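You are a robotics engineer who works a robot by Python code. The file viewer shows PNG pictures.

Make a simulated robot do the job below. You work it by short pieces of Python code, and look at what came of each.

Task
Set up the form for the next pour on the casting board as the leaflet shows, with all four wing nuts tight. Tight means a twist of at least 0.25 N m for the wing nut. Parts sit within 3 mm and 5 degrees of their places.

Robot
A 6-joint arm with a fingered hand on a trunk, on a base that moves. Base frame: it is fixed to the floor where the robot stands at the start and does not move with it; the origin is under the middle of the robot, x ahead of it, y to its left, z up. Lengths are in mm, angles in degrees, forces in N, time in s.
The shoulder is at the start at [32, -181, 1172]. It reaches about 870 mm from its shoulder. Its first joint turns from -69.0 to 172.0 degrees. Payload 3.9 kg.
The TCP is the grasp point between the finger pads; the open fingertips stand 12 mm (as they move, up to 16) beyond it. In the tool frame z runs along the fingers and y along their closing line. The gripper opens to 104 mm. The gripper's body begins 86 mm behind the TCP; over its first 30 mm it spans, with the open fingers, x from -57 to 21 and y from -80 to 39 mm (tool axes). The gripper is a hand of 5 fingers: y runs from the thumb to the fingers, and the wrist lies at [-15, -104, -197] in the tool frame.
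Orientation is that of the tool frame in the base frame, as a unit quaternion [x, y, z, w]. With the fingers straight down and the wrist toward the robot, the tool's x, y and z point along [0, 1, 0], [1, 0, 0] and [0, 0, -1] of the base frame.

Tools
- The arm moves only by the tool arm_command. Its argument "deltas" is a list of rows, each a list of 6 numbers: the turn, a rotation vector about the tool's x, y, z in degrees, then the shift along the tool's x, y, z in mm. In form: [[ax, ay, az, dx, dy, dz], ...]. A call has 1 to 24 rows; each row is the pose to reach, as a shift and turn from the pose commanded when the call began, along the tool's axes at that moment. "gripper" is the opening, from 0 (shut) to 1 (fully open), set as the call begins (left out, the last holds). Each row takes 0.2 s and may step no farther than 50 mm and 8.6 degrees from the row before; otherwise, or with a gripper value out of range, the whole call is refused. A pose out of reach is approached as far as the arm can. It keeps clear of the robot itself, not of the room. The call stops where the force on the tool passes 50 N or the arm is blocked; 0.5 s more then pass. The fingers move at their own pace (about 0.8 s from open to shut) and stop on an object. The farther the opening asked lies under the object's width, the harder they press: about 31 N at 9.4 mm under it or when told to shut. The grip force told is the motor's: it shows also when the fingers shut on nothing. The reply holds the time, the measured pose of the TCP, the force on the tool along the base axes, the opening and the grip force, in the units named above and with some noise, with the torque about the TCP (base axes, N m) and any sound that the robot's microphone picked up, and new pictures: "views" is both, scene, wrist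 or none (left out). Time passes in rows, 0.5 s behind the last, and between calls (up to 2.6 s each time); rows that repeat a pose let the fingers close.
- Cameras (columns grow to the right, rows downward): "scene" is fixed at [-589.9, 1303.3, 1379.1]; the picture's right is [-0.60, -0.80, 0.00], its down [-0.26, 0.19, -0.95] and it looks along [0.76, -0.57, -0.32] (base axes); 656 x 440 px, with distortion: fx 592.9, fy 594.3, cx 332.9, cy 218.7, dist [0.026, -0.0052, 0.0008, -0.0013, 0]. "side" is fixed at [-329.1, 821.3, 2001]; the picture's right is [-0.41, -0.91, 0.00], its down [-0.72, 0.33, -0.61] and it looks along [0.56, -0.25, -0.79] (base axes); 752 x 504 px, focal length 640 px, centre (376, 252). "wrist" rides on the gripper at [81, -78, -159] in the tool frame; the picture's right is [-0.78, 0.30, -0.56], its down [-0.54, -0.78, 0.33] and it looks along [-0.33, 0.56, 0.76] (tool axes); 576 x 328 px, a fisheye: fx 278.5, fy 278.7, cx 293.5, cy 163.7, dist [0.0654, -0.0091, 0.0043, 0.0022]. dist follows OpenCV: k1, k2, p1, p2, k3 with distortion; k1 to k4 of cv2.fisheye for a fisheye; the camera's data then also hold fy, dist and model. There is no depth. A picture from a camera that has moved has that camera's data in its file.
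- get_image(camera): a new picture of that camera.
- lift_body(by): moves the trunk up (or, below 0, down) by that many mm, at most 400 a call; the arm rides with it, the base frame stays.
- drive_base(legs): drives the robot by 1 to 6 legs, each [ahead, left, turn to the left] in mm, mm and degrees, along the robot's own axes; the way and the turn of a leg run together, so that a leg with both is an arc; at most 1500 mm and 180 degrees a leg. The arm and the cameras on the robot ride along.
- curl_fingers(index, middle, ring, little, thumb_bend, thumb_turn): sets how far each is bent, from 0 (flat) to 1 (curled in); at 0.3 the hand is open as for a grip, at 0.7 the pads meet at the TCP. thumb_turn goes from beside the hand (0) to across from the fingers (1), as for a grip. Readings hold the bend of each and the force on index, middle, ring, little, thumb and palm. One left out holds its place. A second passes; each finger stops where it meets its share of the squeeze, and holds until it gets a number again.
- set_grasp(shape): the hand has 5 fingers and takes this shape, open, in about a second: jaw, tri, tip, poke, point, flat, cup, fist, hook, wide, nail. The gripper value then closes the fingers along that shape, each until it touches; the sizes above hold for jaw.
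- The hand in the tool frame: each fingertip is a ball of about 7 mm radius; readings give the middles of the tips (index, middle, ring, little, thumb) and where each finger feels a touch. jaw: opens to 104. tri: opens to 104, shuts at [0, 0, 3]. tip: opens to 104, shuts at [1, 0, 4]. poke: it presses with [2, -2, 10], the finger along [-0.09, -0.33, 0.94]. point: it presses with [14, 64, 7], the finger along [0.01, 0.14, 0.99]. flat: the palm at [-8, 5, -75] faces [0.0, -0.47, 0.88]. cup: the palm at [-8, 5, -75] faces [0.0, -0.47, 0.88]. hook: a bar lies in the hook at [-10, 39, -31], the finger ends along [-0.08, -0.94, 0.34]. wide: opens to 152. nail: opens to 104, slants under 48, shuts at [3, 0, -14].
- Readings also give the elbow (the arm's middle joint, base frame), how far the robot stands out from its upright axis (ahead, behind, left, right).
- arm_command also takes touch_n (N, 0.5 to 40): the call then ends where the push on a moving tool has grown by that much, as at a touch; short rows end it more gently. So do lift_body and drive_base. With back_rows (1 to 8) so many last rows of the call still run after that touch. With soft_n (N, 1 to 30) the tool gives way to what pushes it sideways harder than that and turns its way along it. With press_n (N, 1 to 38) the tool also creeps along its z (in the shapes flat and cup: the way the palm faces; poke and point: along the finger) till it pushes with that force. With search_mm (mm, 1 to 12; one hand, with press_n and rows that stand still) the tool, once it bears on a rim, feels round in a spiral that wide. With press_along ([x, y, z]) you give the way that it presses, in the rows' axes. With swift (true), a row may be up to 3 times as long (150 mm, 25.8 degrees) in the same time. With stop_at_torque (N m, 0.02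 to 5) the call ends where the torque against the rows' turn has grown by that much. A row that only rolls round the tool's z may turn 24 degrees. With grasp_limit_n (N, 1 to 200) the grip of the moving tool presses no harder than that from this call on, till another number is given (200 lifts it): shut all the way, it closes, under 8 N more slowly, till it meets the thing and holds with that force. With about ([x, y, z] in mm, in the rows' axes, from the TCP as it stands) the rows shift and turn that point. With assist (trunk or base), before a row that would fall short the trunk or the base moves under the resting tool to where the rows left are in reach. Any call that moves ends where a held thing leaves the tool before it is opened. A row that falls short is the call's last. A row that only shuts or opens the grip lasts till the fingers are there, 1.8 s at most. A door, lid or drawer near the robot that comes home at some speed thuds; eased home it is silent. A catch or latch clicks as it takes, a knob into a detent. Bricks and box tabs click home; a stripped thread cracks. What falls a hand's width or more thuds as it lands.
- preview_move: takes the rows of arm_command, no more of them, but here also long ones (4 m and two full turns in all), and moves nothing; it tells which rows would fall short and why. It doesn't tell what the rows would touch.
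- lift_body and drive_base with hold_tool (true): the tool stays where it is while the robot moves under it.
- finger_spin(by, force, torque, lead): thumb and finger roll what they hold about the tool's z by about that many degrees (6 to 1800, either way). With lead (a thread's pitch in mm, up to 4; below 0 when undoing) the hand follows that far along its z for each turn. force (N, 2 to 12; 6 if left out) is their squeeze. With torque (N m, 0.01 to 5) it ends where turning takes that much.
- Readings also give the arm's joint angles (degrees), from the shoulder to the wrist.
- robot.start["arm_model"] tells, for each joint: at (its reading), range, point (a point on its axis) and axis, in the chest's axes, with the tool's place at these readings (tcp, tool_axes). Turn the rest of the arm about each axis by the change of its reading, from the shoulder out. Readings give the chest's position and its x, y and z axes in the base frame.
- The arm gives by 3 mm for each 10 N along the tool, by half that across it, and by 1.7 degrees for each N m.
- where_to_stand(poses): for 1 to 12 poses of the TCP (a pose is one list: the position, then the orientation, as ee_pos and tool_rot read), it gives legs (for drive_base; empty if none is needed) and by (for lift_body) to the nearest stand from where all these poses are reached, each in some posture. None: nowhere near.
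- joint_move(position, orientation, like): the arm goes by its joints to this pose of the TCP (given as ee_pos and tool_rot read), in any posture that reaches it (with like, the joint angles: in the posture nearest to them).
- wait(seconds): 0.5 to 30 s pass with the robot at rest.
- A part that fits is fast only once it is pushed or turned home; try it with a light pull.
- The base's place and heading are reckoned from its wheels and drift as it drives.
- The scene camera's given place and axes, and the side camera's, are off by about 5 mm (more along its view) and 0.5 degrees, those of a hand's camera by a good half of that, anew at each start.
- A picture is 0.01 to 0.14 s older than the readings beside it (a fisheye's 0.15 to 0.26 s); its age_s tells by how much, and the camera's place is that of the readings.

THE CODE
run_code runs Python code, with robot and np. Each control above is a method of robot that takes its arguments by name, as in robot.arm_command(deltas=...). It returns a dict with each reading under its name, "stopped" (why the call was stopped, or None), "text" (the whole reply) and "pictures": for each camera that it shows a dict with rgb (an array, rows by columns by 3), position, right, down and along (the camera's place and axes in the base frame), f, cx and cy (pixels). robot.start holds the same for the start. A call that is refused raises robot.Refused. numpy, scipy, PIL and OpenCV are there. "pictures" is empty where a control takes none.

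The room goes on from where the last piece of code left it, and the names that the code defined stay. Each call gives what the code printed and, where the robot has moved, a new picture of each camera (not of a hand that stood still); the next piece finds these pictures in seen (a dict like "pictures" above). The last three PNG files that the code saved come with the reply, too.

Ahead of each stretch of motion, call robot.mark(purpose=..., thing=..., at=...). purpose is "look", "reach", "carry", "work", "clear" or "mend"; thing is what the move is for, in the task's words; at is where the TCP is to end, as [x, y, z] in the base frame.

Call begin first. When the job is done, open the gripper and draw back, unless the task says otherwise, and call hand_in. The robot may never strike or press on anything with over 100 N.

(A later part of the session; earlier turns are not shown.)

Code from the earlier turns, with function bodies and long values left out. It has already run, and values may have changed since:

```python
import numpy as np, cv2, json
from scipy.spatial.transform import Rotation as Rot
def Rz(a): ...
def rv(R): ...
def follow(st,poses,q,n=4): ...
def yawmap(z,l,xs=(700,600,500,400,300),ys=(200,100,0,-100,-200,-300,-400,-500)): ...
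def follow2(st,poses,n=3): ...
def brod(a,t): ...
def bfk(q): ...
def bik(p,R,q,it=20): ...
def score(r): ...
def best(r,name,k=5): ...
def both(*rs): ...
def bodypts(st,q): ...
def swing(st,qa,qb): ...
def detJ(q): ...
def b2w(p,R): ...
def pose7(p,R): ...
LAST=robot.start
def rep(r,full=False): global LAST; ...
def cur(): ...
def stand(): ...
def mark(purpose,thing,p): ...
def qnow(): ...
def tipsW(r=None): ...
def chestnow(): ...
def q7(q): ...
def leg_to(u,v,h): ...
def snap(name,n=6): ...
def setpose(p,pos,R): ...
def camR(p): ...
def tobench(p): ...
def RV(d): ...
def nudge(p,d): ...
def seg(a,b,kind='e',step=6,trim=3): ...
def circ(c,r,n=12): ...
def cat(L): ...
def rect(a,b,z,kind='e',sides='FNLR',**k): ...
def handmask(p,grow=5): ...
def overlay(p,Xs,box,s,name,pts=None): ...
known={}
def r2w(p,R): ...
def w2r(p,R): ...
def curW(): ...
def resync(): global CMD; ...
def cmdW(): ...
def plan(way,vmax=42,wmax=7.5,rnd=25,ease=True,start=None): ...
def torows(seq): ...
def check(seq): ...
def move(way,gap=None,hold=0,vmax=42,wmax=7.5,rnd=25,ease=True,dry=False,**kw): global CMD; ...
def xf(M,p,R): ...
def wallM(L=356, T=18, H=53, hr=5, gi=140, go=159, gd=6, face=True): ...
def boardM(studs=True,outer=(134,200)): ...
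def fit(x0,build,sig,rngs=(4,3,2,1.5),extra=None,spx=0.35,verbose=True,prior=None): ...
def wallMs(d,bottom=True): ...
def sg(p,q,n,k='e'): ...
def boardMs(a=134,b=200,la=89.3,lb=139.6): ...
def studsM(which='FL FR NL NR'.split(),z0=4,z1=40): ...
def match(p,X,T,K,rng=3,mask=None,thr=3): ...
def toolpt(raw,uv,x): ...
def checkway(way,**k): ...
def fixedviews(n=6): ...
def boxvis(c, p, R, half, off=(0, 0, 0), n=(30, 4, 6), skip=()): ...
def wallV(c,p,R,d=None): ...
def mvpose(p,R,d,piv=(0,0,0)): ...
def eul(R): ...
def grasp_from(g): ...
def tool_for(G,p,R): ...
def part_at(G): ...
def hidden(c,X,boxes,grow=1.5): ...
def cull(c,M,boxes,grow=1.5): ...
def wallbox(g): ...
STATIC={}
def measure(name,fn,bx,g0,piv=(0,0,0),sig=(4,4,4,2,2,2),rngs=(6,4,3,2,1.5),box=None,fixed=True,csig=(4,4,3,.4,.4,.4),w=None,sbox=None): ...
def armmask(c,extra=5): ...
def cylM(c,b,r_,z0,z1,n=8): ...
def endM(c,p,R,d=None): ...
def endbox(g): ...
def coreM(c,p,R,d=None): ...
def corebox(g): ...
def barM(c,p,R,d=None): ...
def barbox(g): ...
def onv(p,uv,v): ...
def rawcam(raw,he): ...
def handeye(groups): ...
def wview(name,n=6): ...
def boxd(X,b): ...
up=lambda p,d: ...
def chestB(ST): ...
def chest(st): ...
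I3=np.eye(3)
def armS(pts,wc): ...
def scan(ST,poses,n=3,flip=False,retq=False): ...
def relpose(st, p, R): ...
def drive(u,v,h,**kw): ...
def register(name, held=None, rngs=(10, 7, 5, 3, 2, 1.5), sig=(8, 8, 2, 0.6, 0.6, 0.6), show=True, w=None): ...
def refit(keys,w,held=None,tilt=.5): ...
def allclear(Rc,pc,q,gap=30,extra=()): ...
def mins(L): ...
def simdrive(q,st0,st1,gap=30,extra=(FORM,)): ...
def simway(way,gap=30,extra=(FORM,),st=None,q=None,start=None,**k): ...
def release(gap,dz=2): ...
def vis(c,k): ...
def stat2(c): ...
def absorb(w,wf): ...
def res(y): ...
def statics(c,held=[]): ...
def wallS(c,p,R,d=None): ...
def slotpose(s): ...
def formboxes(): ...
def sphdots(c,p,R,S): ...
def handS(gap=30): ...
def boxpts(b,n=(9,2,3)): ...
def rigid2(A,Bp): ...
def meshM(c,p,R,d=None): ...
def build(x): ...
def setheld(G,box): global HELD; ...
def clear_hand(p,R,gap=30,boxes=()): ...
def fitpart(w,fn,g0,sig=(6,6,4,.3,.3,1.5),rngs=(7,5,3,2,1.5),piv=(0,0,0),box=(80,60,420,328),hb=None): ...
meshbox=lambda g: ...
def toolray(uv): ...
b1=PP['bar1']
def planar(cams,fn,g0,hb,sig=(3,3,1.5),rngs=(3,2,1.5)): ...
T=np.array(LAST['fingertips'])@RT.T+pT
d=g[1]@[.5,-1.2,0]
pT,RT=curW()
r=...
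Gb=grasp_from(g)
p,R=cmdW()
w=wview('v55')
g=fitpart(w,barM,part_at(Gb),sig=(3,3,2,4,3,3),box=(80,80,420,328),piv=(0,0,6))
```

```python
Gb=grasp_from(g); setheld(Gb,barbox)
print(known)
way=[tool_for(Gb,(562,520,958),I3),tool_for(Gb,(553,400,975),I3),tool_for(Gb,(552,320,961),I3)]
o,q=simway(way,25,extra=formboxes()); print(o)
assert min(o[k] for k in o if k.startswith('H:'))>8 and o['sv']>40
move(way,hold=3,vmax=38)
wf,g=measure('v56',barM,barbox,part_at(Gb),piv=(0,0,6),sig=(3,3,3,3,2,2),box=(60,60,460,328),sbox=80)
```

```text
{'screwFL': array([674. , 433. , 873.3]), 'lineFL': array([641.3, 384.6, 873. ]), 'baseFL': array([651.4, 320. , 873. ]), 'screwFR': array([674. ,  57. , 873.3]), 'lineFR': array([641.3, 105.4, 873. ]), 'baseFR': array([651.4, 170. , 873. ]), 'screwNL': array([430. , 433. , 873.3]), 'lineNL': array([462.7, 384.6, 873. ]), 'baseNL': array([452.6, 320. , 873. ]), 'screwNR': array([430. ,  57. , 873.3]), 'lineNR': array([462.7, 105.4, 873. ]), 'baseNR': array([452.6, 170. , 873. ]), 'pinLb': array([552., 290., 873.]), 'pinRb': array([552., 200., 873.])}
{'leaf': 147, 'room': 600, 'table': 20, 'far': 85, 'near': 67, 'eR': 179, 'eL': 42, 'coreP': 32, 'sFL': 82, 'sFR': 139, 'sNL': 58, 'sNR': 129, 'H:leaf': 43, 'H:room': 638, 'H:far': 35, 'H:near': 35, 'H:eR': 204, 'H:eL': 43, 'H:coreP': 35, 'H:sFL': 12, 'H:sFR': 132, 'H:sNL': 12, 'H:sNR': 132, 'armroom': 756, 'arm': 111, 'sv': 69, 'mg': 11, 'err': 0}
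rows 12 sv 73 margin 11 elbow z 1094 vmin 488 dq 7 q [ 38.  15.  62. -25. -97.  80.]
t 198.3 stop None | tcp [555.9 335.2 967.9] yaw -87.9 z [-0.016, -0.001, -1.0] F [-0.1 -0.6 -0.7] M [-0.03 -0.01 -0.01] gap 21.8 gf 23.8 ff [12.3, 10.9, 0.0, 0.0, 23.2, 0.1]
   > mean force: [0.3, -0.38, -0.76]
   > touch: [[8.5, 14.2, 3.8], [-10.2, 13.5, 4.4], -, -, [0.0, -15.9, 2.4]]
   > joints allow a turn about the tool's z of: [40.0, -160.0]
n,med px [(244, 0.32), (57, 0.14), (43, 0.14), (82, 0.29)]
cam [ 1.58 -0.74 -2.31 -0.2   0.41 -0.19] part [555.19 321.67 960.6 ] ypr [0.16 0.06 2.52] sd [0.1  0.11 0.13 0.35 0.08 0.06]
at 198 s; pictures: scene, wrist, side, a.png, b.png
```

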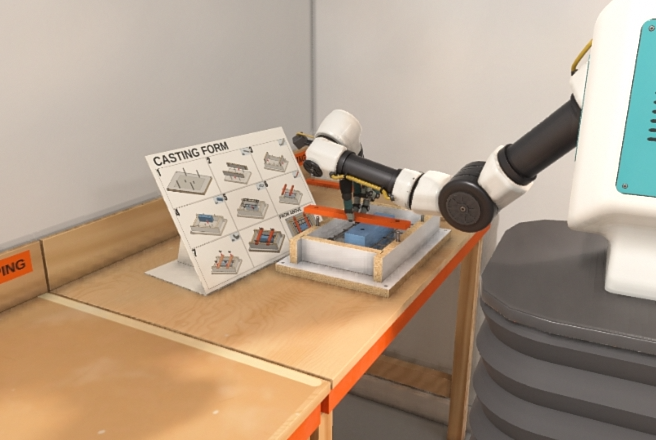

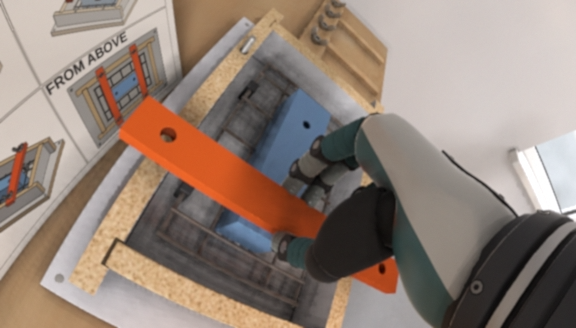

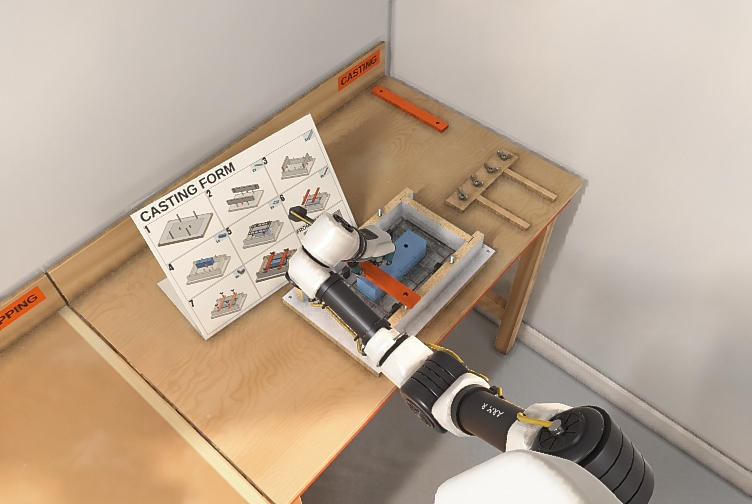

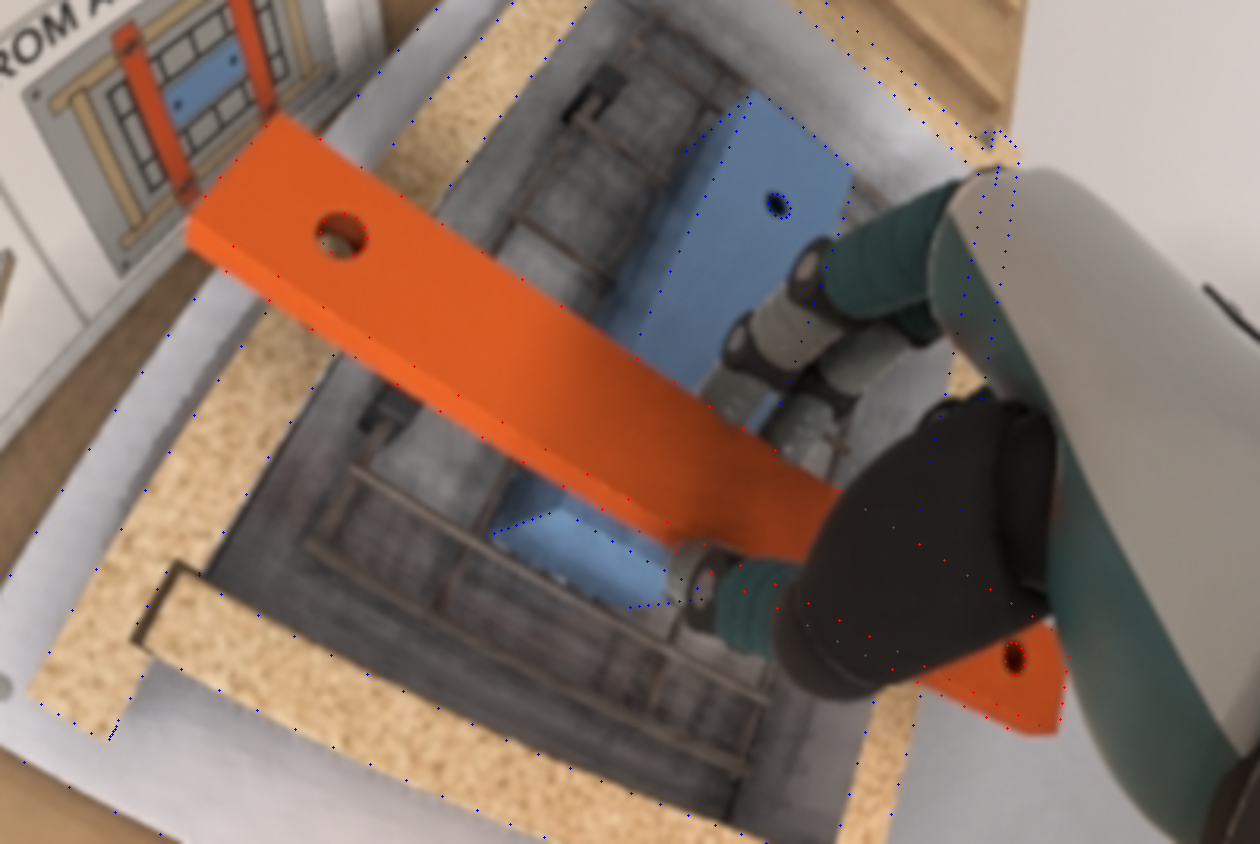

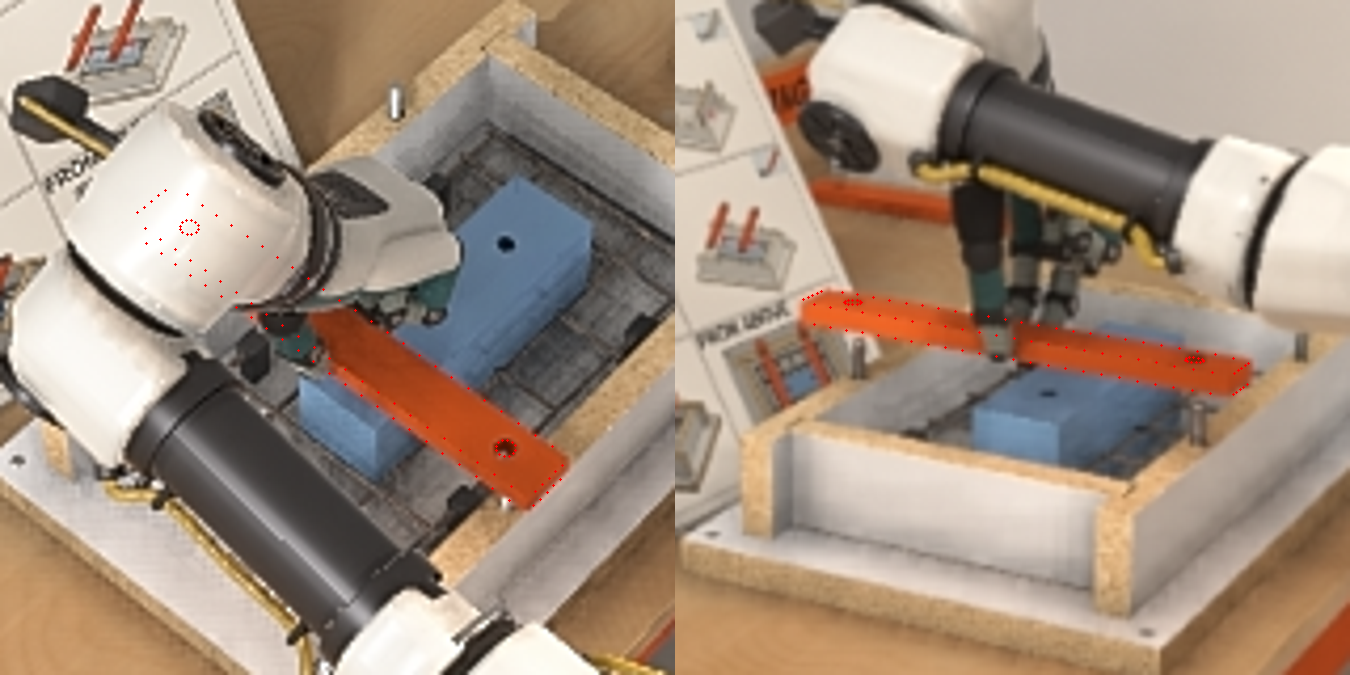

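```python
g=(g[0],Rot.from_euler('ZYX',[eul(g[1])[0],eul(g[1])[1],1.5],degrees=True).as_matrix())
Gb=grasp_from(g)
move([tool_for(Gb,(552,320,952),I3)],hold=3,vmax=6,ease=False)
wf,g=measure('v57',barM,barbox,part_at(Gb),piv=(0,0,6),sig=(2,2,2,2,1,1),box=(60,60,460,328),sbox=60,rngs=(4,3,2,1.5))
```

```text
rows 5 sv 86 margin 18 elbow z 1096 vmin 489 dq 1 q [ 36.  14.  63. -27. -96.  81.]
t 199.4 stop None | tcp [551.8 333.5 958.5] yaw -88.2 z [-0.017, -0.023, -1.0] F [-0.1  0.2 -0.4] M [-0.01 -0.    0.02] gap 21.3 gf 24.0 ff [11.7, 11.3, 0.1, 0.0, 22.9, 0.0]
   > mean force: [0.3, 0.01, -1.04]
   > touch: [[8.1, 14.0, 4.9], [-10.2, 14.3, 4.1], -, -, [-0.9, -16.4, 3.4]]
   > joints allow a turn about the tool's z of: [40.0, -160.0]
n,med px [(237, 0.35), (51, 0.2), (48, 0.14), (74, 0.34)]
cam [ 3.05 -0.28 -0.87 -0.06  0.23 -0.02] part [550.66 320.97 952.06] ypr [ 1.34 -0.29  1.79] sd [0.11 0.12 0.15 0.39 0.09 0.07]
at 199 s; pictures: scene, wrist, side, a.png, b.png
```

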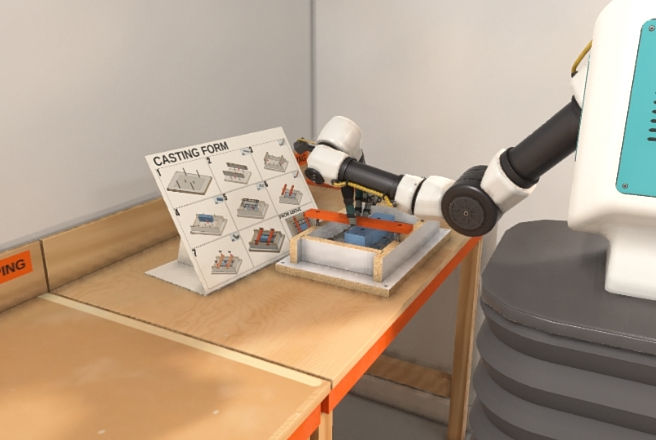

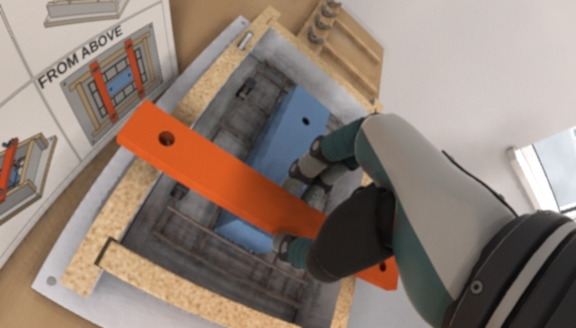

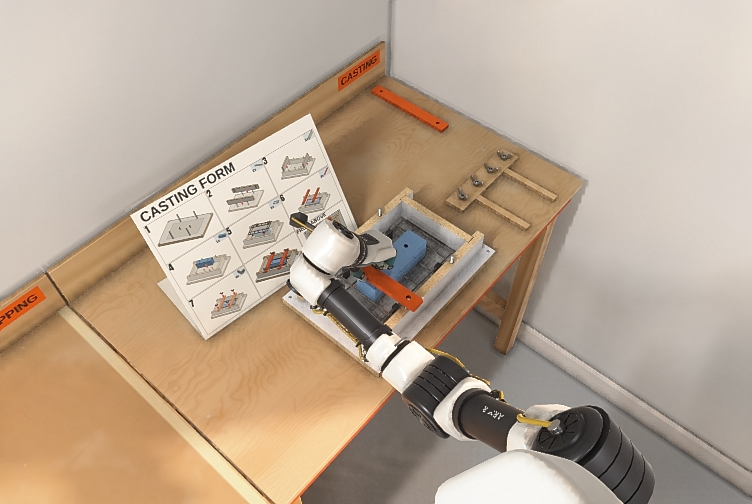

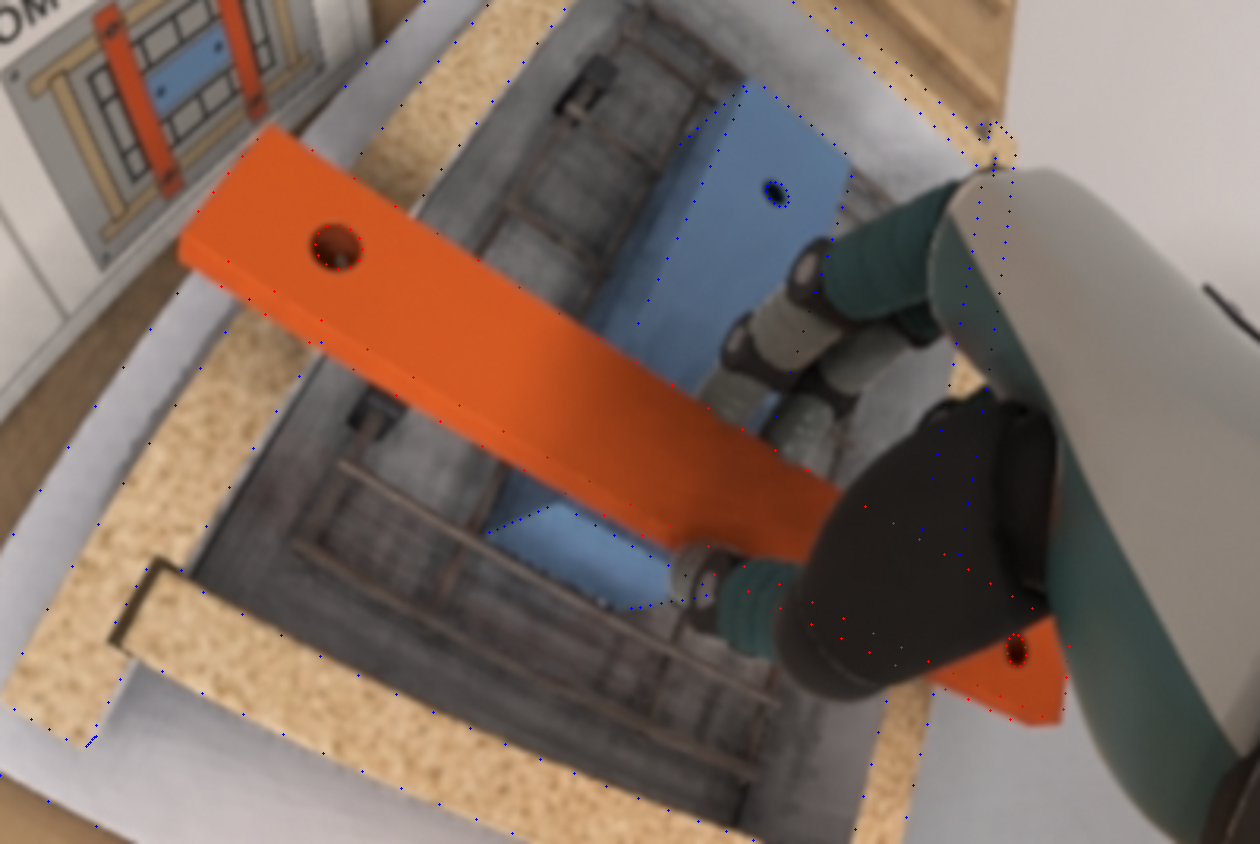

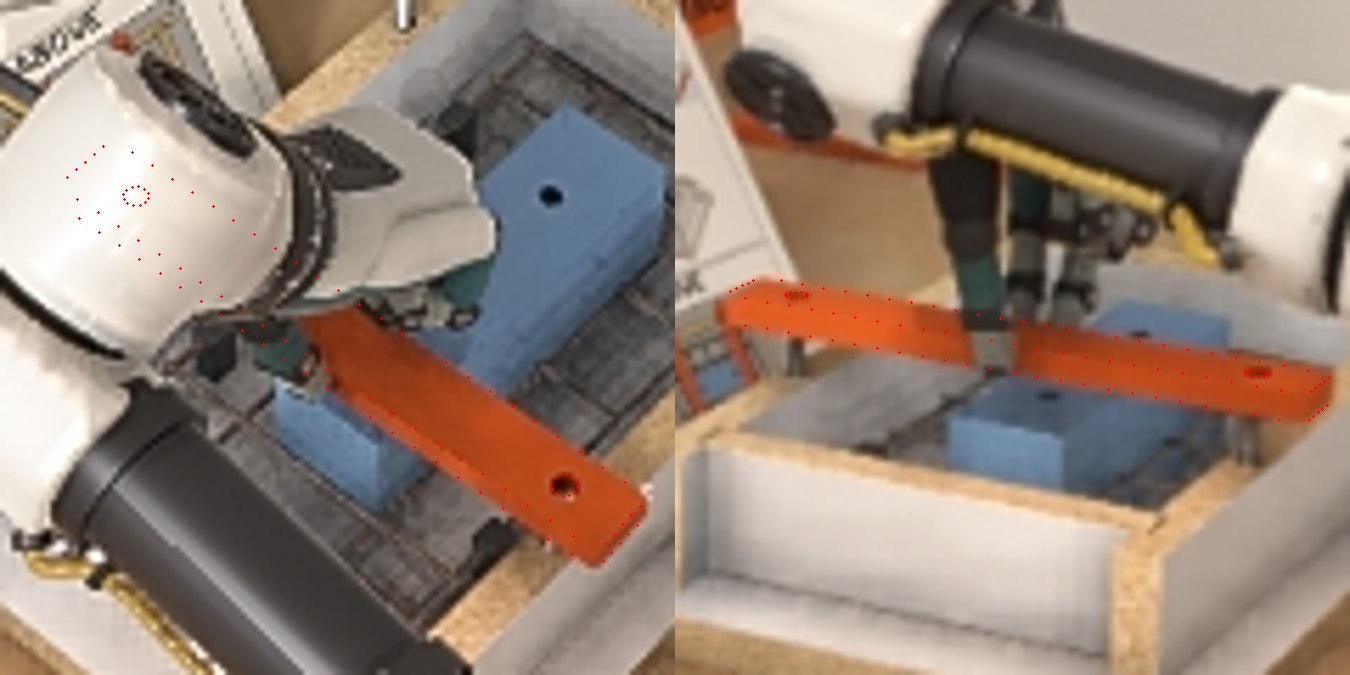

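```python
g=(g[0],Rot.from_euler('ZYX',[eul(g[1])[0],eul(g[1])[1],0],degrees=True).as_matrix())
Gb=grasp_from(g)
move([tool_for(Gb,(552,320,950.6),I3)],hold=3,vmax=3,ease=False)
wf,g=measure('v58',barM,barbox,part_at(Gb),piv=(0,0,6),sig=(2,2,2,2,1,1),box=(60,60,460,328),sbox=60,rngs=(4,3,2,1.5))
```

```text
rows 4 sv 84 margin 19 elbow z 1099 vmin 490 dq 3 q [ 37.  14.  60. -27. -96.  82.]
t 200.3 stop None | tcp [553.1 331.9 957.7] yaw -89.5 z [-0.022, -0.024, -0.999] F [-0.3 -0.7 -0.7] M [-0.   -0.01  0.01] gap 21.3 gf 23.9 ff [11.7, 11.2, 0.0, 0.1, 22.9, 0.0]
   > mean force: [-0.17, 0.29, -0.77]
   > touch: [[7.9, 14.0, 4.7], [-9.6, 14.7, 3.6], -, -, [-1.3, -15.0, 3.4]]
   > joints allow a turn about the tool's z of: [40.0, -160.0]
n,med px [(244, 0.3), (51, 0.16), (50, 0.1), (83, 0.43)]
cam [ 1.68  0.57 -2.75 -0.13  0.34 -0.2 ] part [551.4  320.23 950.79] ypr [ 0.33 -0.15  2.35] sd [0.09 0.12 0.15 0.37 0.09 0.07]
at 200 s; pictures: scene, wrist, side, a.png, b.png
```

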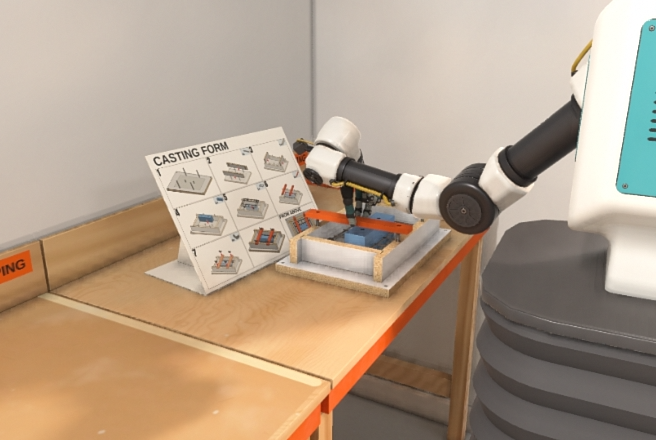

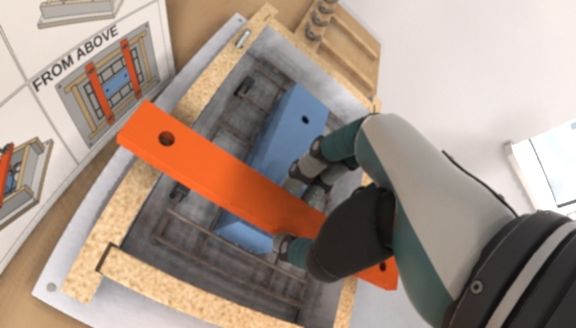

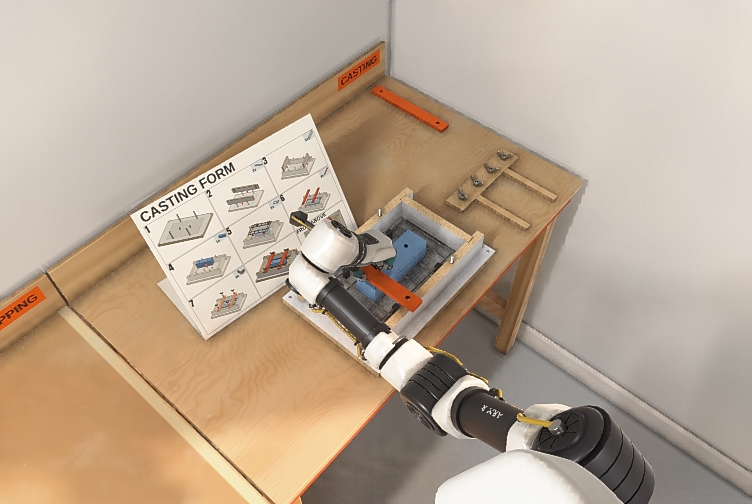

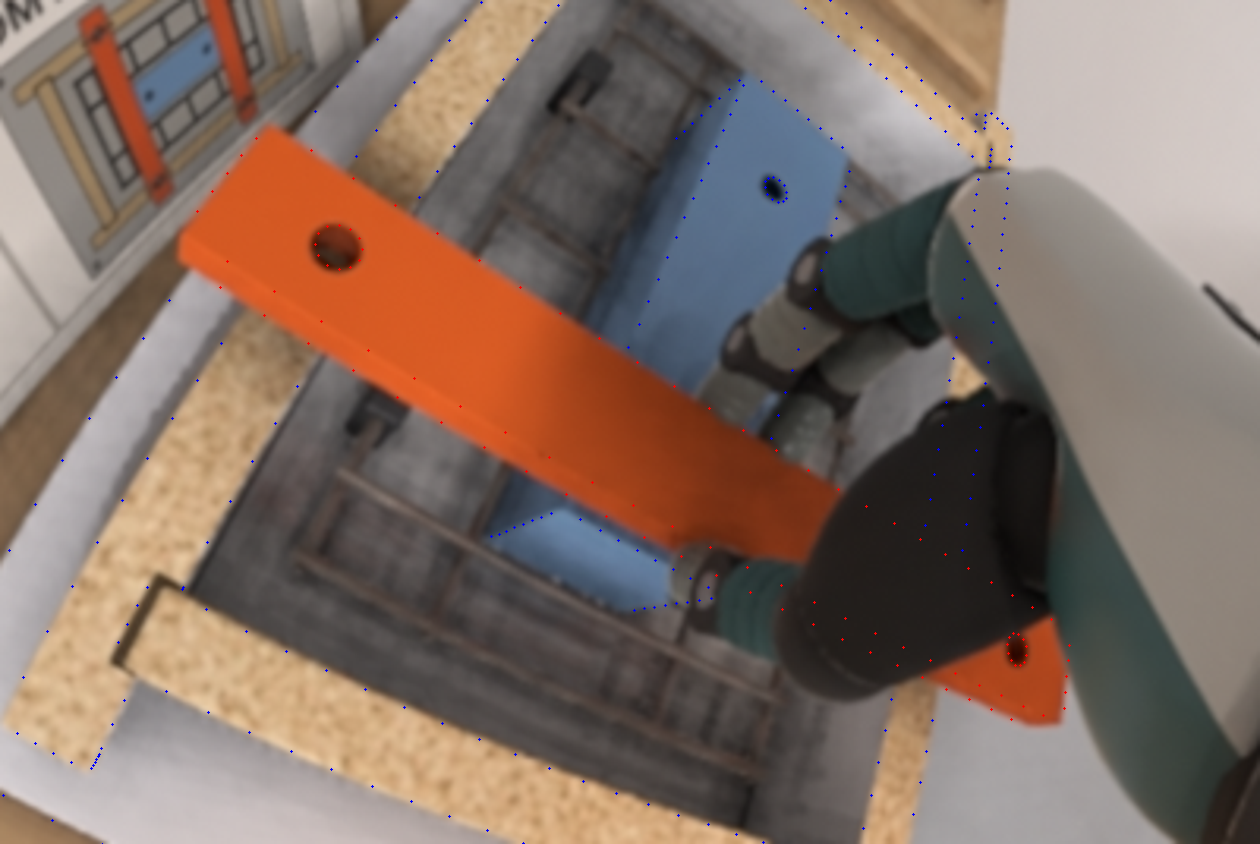

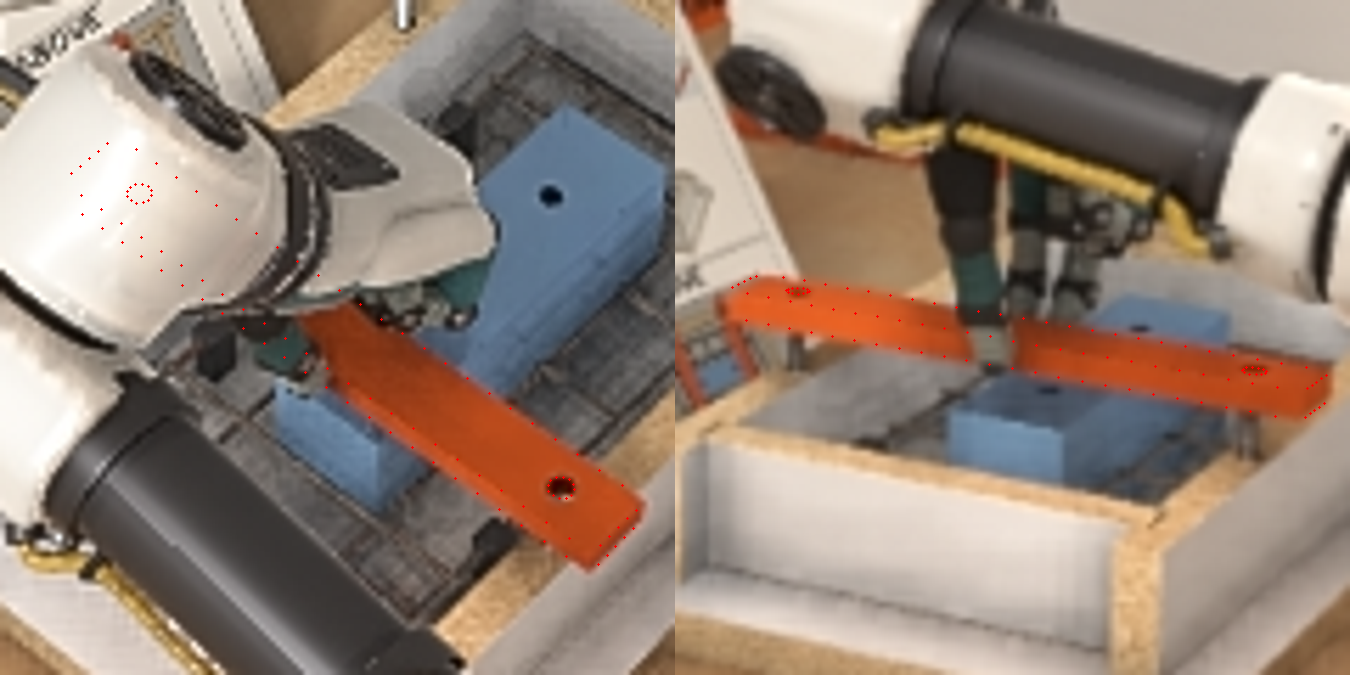

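```python
g=(g[0],Rot.from_euler('ZYX',[eul(g[1])[0],eul(g[1])[1],0],degrees=True).as_matrix())
Gb=grasp_from(g)
move([tool_for(Gb,(551.9,320,950),I3),tool_for(Gb,(551.9,320,943.5),I3)],hold=3,vmax=1.6,rnd=0,ease=False,touch_n=2.5)
wf,g=measure('v59',barM,barbox,part_at(Gb),piv=(0,0,6),sig=(2,2,3,2,2,1),box=(60,60,460,328),sbox=60,rngs=(5,3,2,1.5))
```

```text
rows 8 sv 82 margin 19 elbow z 1100 vmin 490 dq 2 q [ 38.  14.  59. -27. -95.  83.]
t 202.1 stop None | tcp [553.8 333.  950.8] yaw -90.0 z [-0.022, -0.024, -0.999] F [ 0.1 -0.2  0. ] M [-0.02 -0.04  0.01] gap 21.2 gf 24.2 ff [11.6, 11.3, 0.0, 0.0, 22.7, 0.0]
   > mean force: [0.0, 0.04, -0.49]
   > touch: [[7.9, 14.5, 4.6], [-9.5, 13.9, 4.1], -, -, [-0.8, -15.6, 2.8]]
   > joints allow a turn about the tool's z of: [30.0, -160.0]
n,med px [(241, 0.31), (53, 0.17), (47, 0.12), (81, 0.22)]
cam [ 1.29  0.98 -1.72 -0.2   0.39 -0.14] part [552.29 320.01 943.19] ypr [-0.28  0.3   1.46] sd [0.09 0.11 0.13 0.38 0.08 0.06]
at 202 s; pictures: scene, wrist, side, a.png, b.png
```

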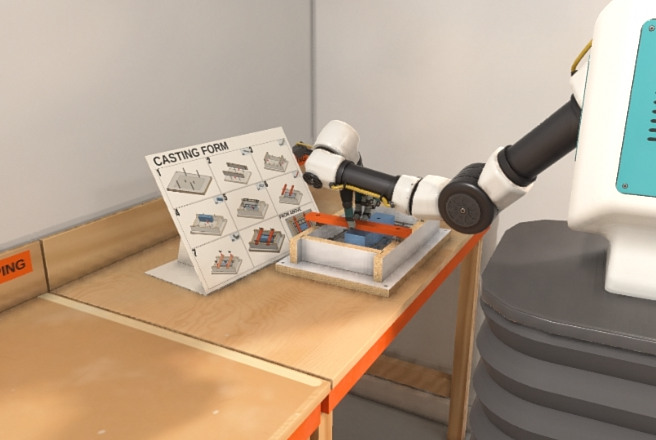

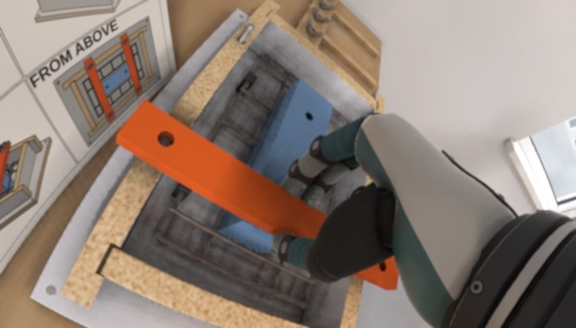

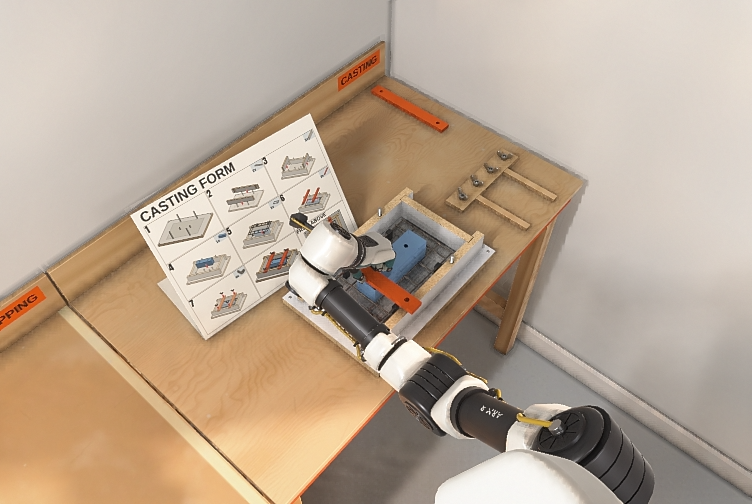

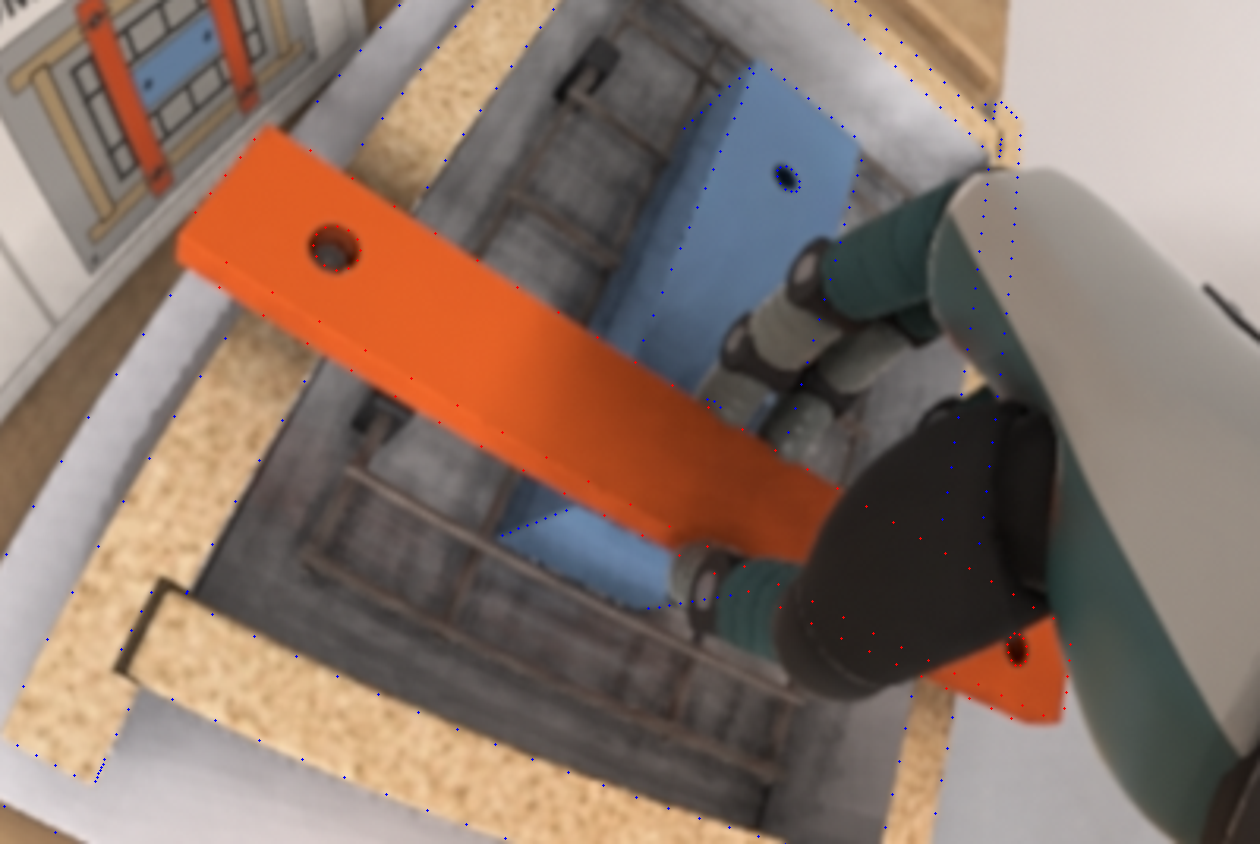

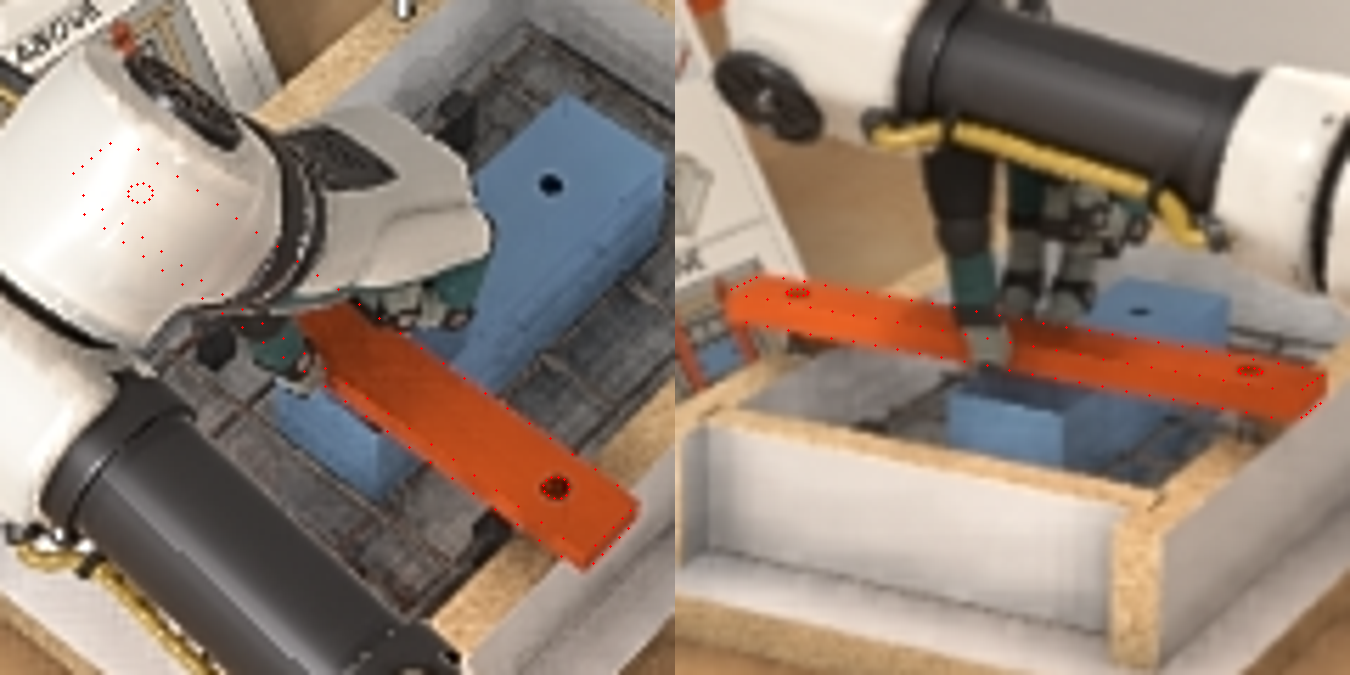

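```python
p,R=cmdW()
move([(p+[0,0,-17.5],R)],hold=2,vmax=2.5,ease=False,touch_n=3.5)
print(cmdW()[0]-p)
wf,g=measure('v60',barM,barbox,(g[0]+cmdW()[0]-p,I3),piv=(0,0,6),sig=(2,2,3,2,2,1),box=(60,60,460,328),sbox=60,rngs=(5,3,2,1.5))
```

```text
rows 9 sv 79 margin 20 elbow z 1098 vmin 490 dq 1 q [ 37.  14.  56. -28. -93.  85.]
t 204.3 stop stopped in row 9: the force on the tool changed by as much as was asked; the commanded pose now lies on the row's line, as far along as the tool got | tcp [555.  332.4 935.4] yaw -89.9 z [-0.021, -0.022, -1.0] F [-1.6  1.2  1.1] M [ 0.05 -0.02  0.05] gap 20.9 gf 23.7 ff [11.7, 10.7, 0.0, 0.1, 23.0, 0.0]
   > mean force: [-0.95, 0.8, 2.5]
   > touch: [[7.8, 13.3, 4.2], [-8.5, 14.0, 4.1], -, -, [0.7, -16.8, 3.8]]
   > joints allow a turn about the tool's z of: [30.0, -160.0]
   > stopped in row 9: the force on the tool changed by as much as was asked; the commanded pose now lies on the row's line, as far along as the tool got
[  1.47  -0.21 -14.99]
n,med px [(234, 0.34), (53, 0.23), (47, 0.2), (82, 0.23)]
cam [ 2.05  0.75 -1.37 -0.15  0.3  -0.05] part [553.46 320.1  928.24] ypr [-0.65  0.02 -1.51] sd [0.1  0.11 0.14 0.43 0.09 0.07]
at 204 s; pictures: scene, wrist, side, a.png, b.png
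```

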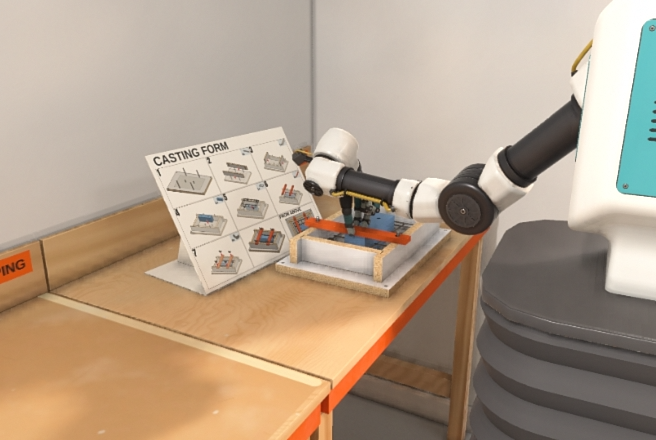

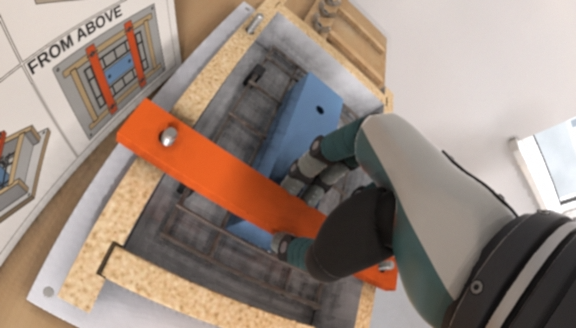

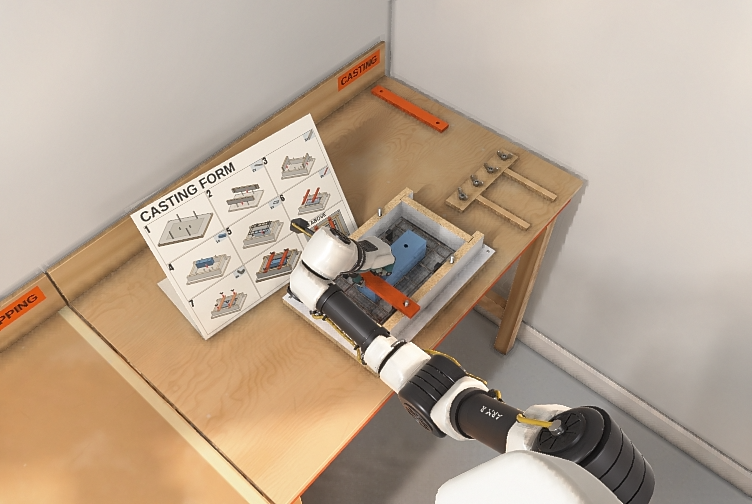

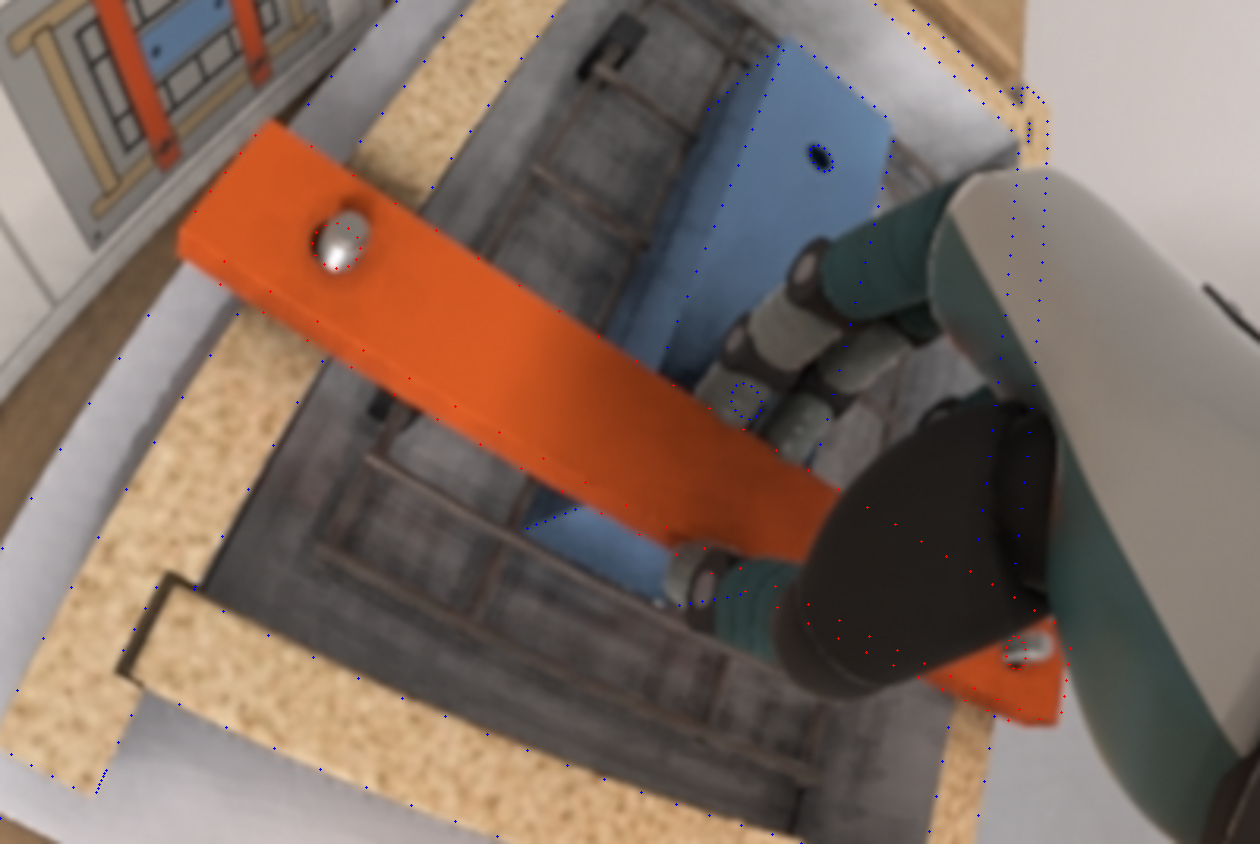

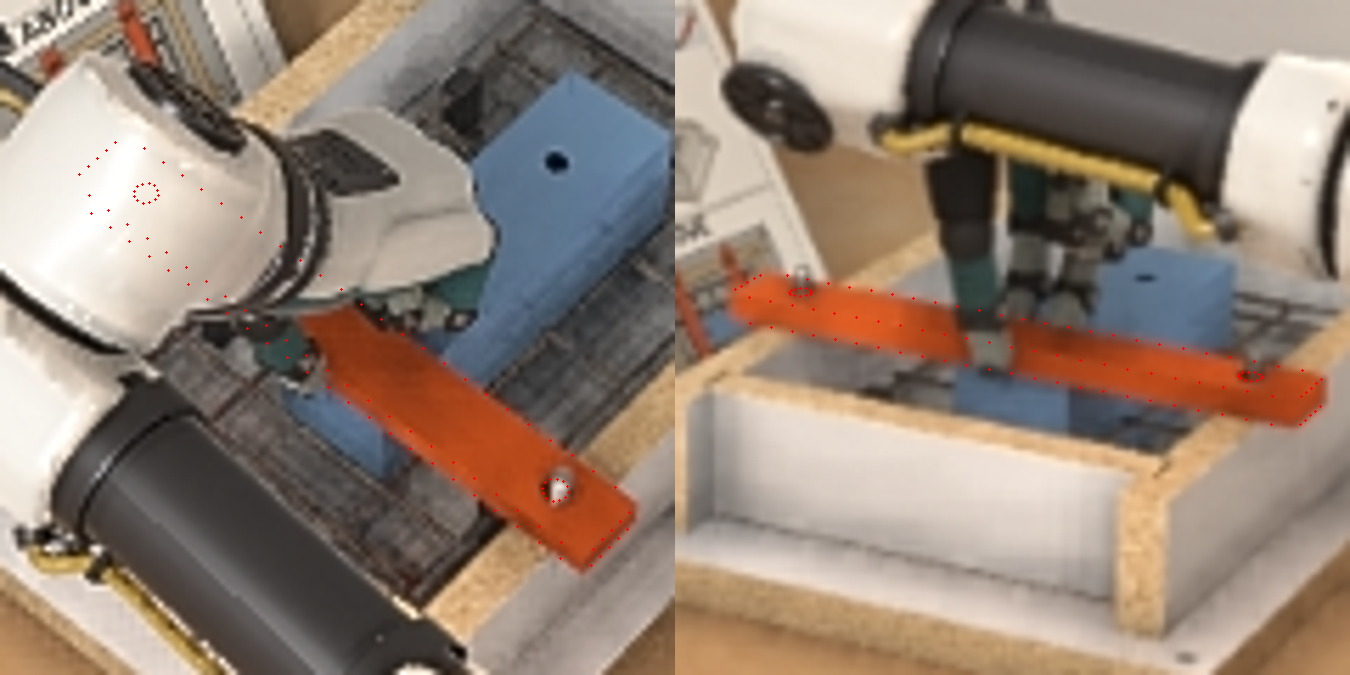

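```python
p,R=cmdW(); mark('clear','bar',up(p,75))
release(42,1); setheld(None,None)
if LAST['finger_gap']<36: rep(robot.arm_command(deltas=[[0]*6]))
move([(up(p,75),R)],vmax=30,hold=2)
wf,g=measure('v61',barM,barbox,(np.array([552.5,320,927]),I3),piv=(0,0,6),sig=(2,2,2,1,1,1),box=(0,0,576,328),sbox=60,rngs=(4,3,2,1.5))
STATIC['bar1P']=(barM,g,barbox)
```

```text
rows 1 sv 79 margin 22 elbow z 1099 vmin 490 dq 1 q [ 37.  14.  57. -27. -93.  84.]
t 205.0 stop None | tcp [555.  331.9 935.5] yaw -90.0 z [-0.021, -0.022, -1.0] F [-0.4 -0.1 -0.7] M [ 0.   -0.01 -0.01] gap 28.7 gf 0.0 ff [0.0, 0.0, 0.0, 0.1, 0.1, 0.0]
   > joints allow a turn about the tool's z of: [30.0, -160.0]
t 205.7 stop None | tcp [554.9 331.9 935.3] yaw -90.0 z [-0.022, -0.024, -0.999] F [-0.4  0.2  0.4] M [-0.02 -0.01  0.08] gap 42.2 gf 0.1 ff [0.1, 0.1, 0.0, 0.0, 0.1, 0.0]
   > mean force: [0.19, 0.08, -0.13]
   > joints allow a turn about the tool's z of: [30.0, -160.0]
rows 6 sv 82 margin 12 elbow z 1100 vmin 489 dq 3 q [  40.   15.   65.  -28. -103.   78.]
t 207.1 stop None | tcp [ 552.8  333.7 1011.5] yaw -90.0 z [-0.02, -0.024, -1.0] F [ 0.2  0.2 -0.3] M [-0.   -0.03 -0.01] gap 41.8 gf 0.0 ff [0.1, 0.0, 0.0, 0.0, 0.0, 0.0]
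   > mean force: [-0.24, -0.04, 0.2]
   > joints allow a turn about the tool's z of: [40.0, -170.0]
n,med px [(272, 0.26), (48, 0.1), (29, 0.06), (89, 0.18)]
cam [ 2.58  1.46 -0.87 -0.24  0.27 -0.17] part [553.61 319.74 928.02] ypr [-0.48 -0.14 -0.73] sd [0.11 0.13 0.14 0.48 0.09 0.09]
at 207 s; pictures: scene, wrist, side, a.png, b.png
```

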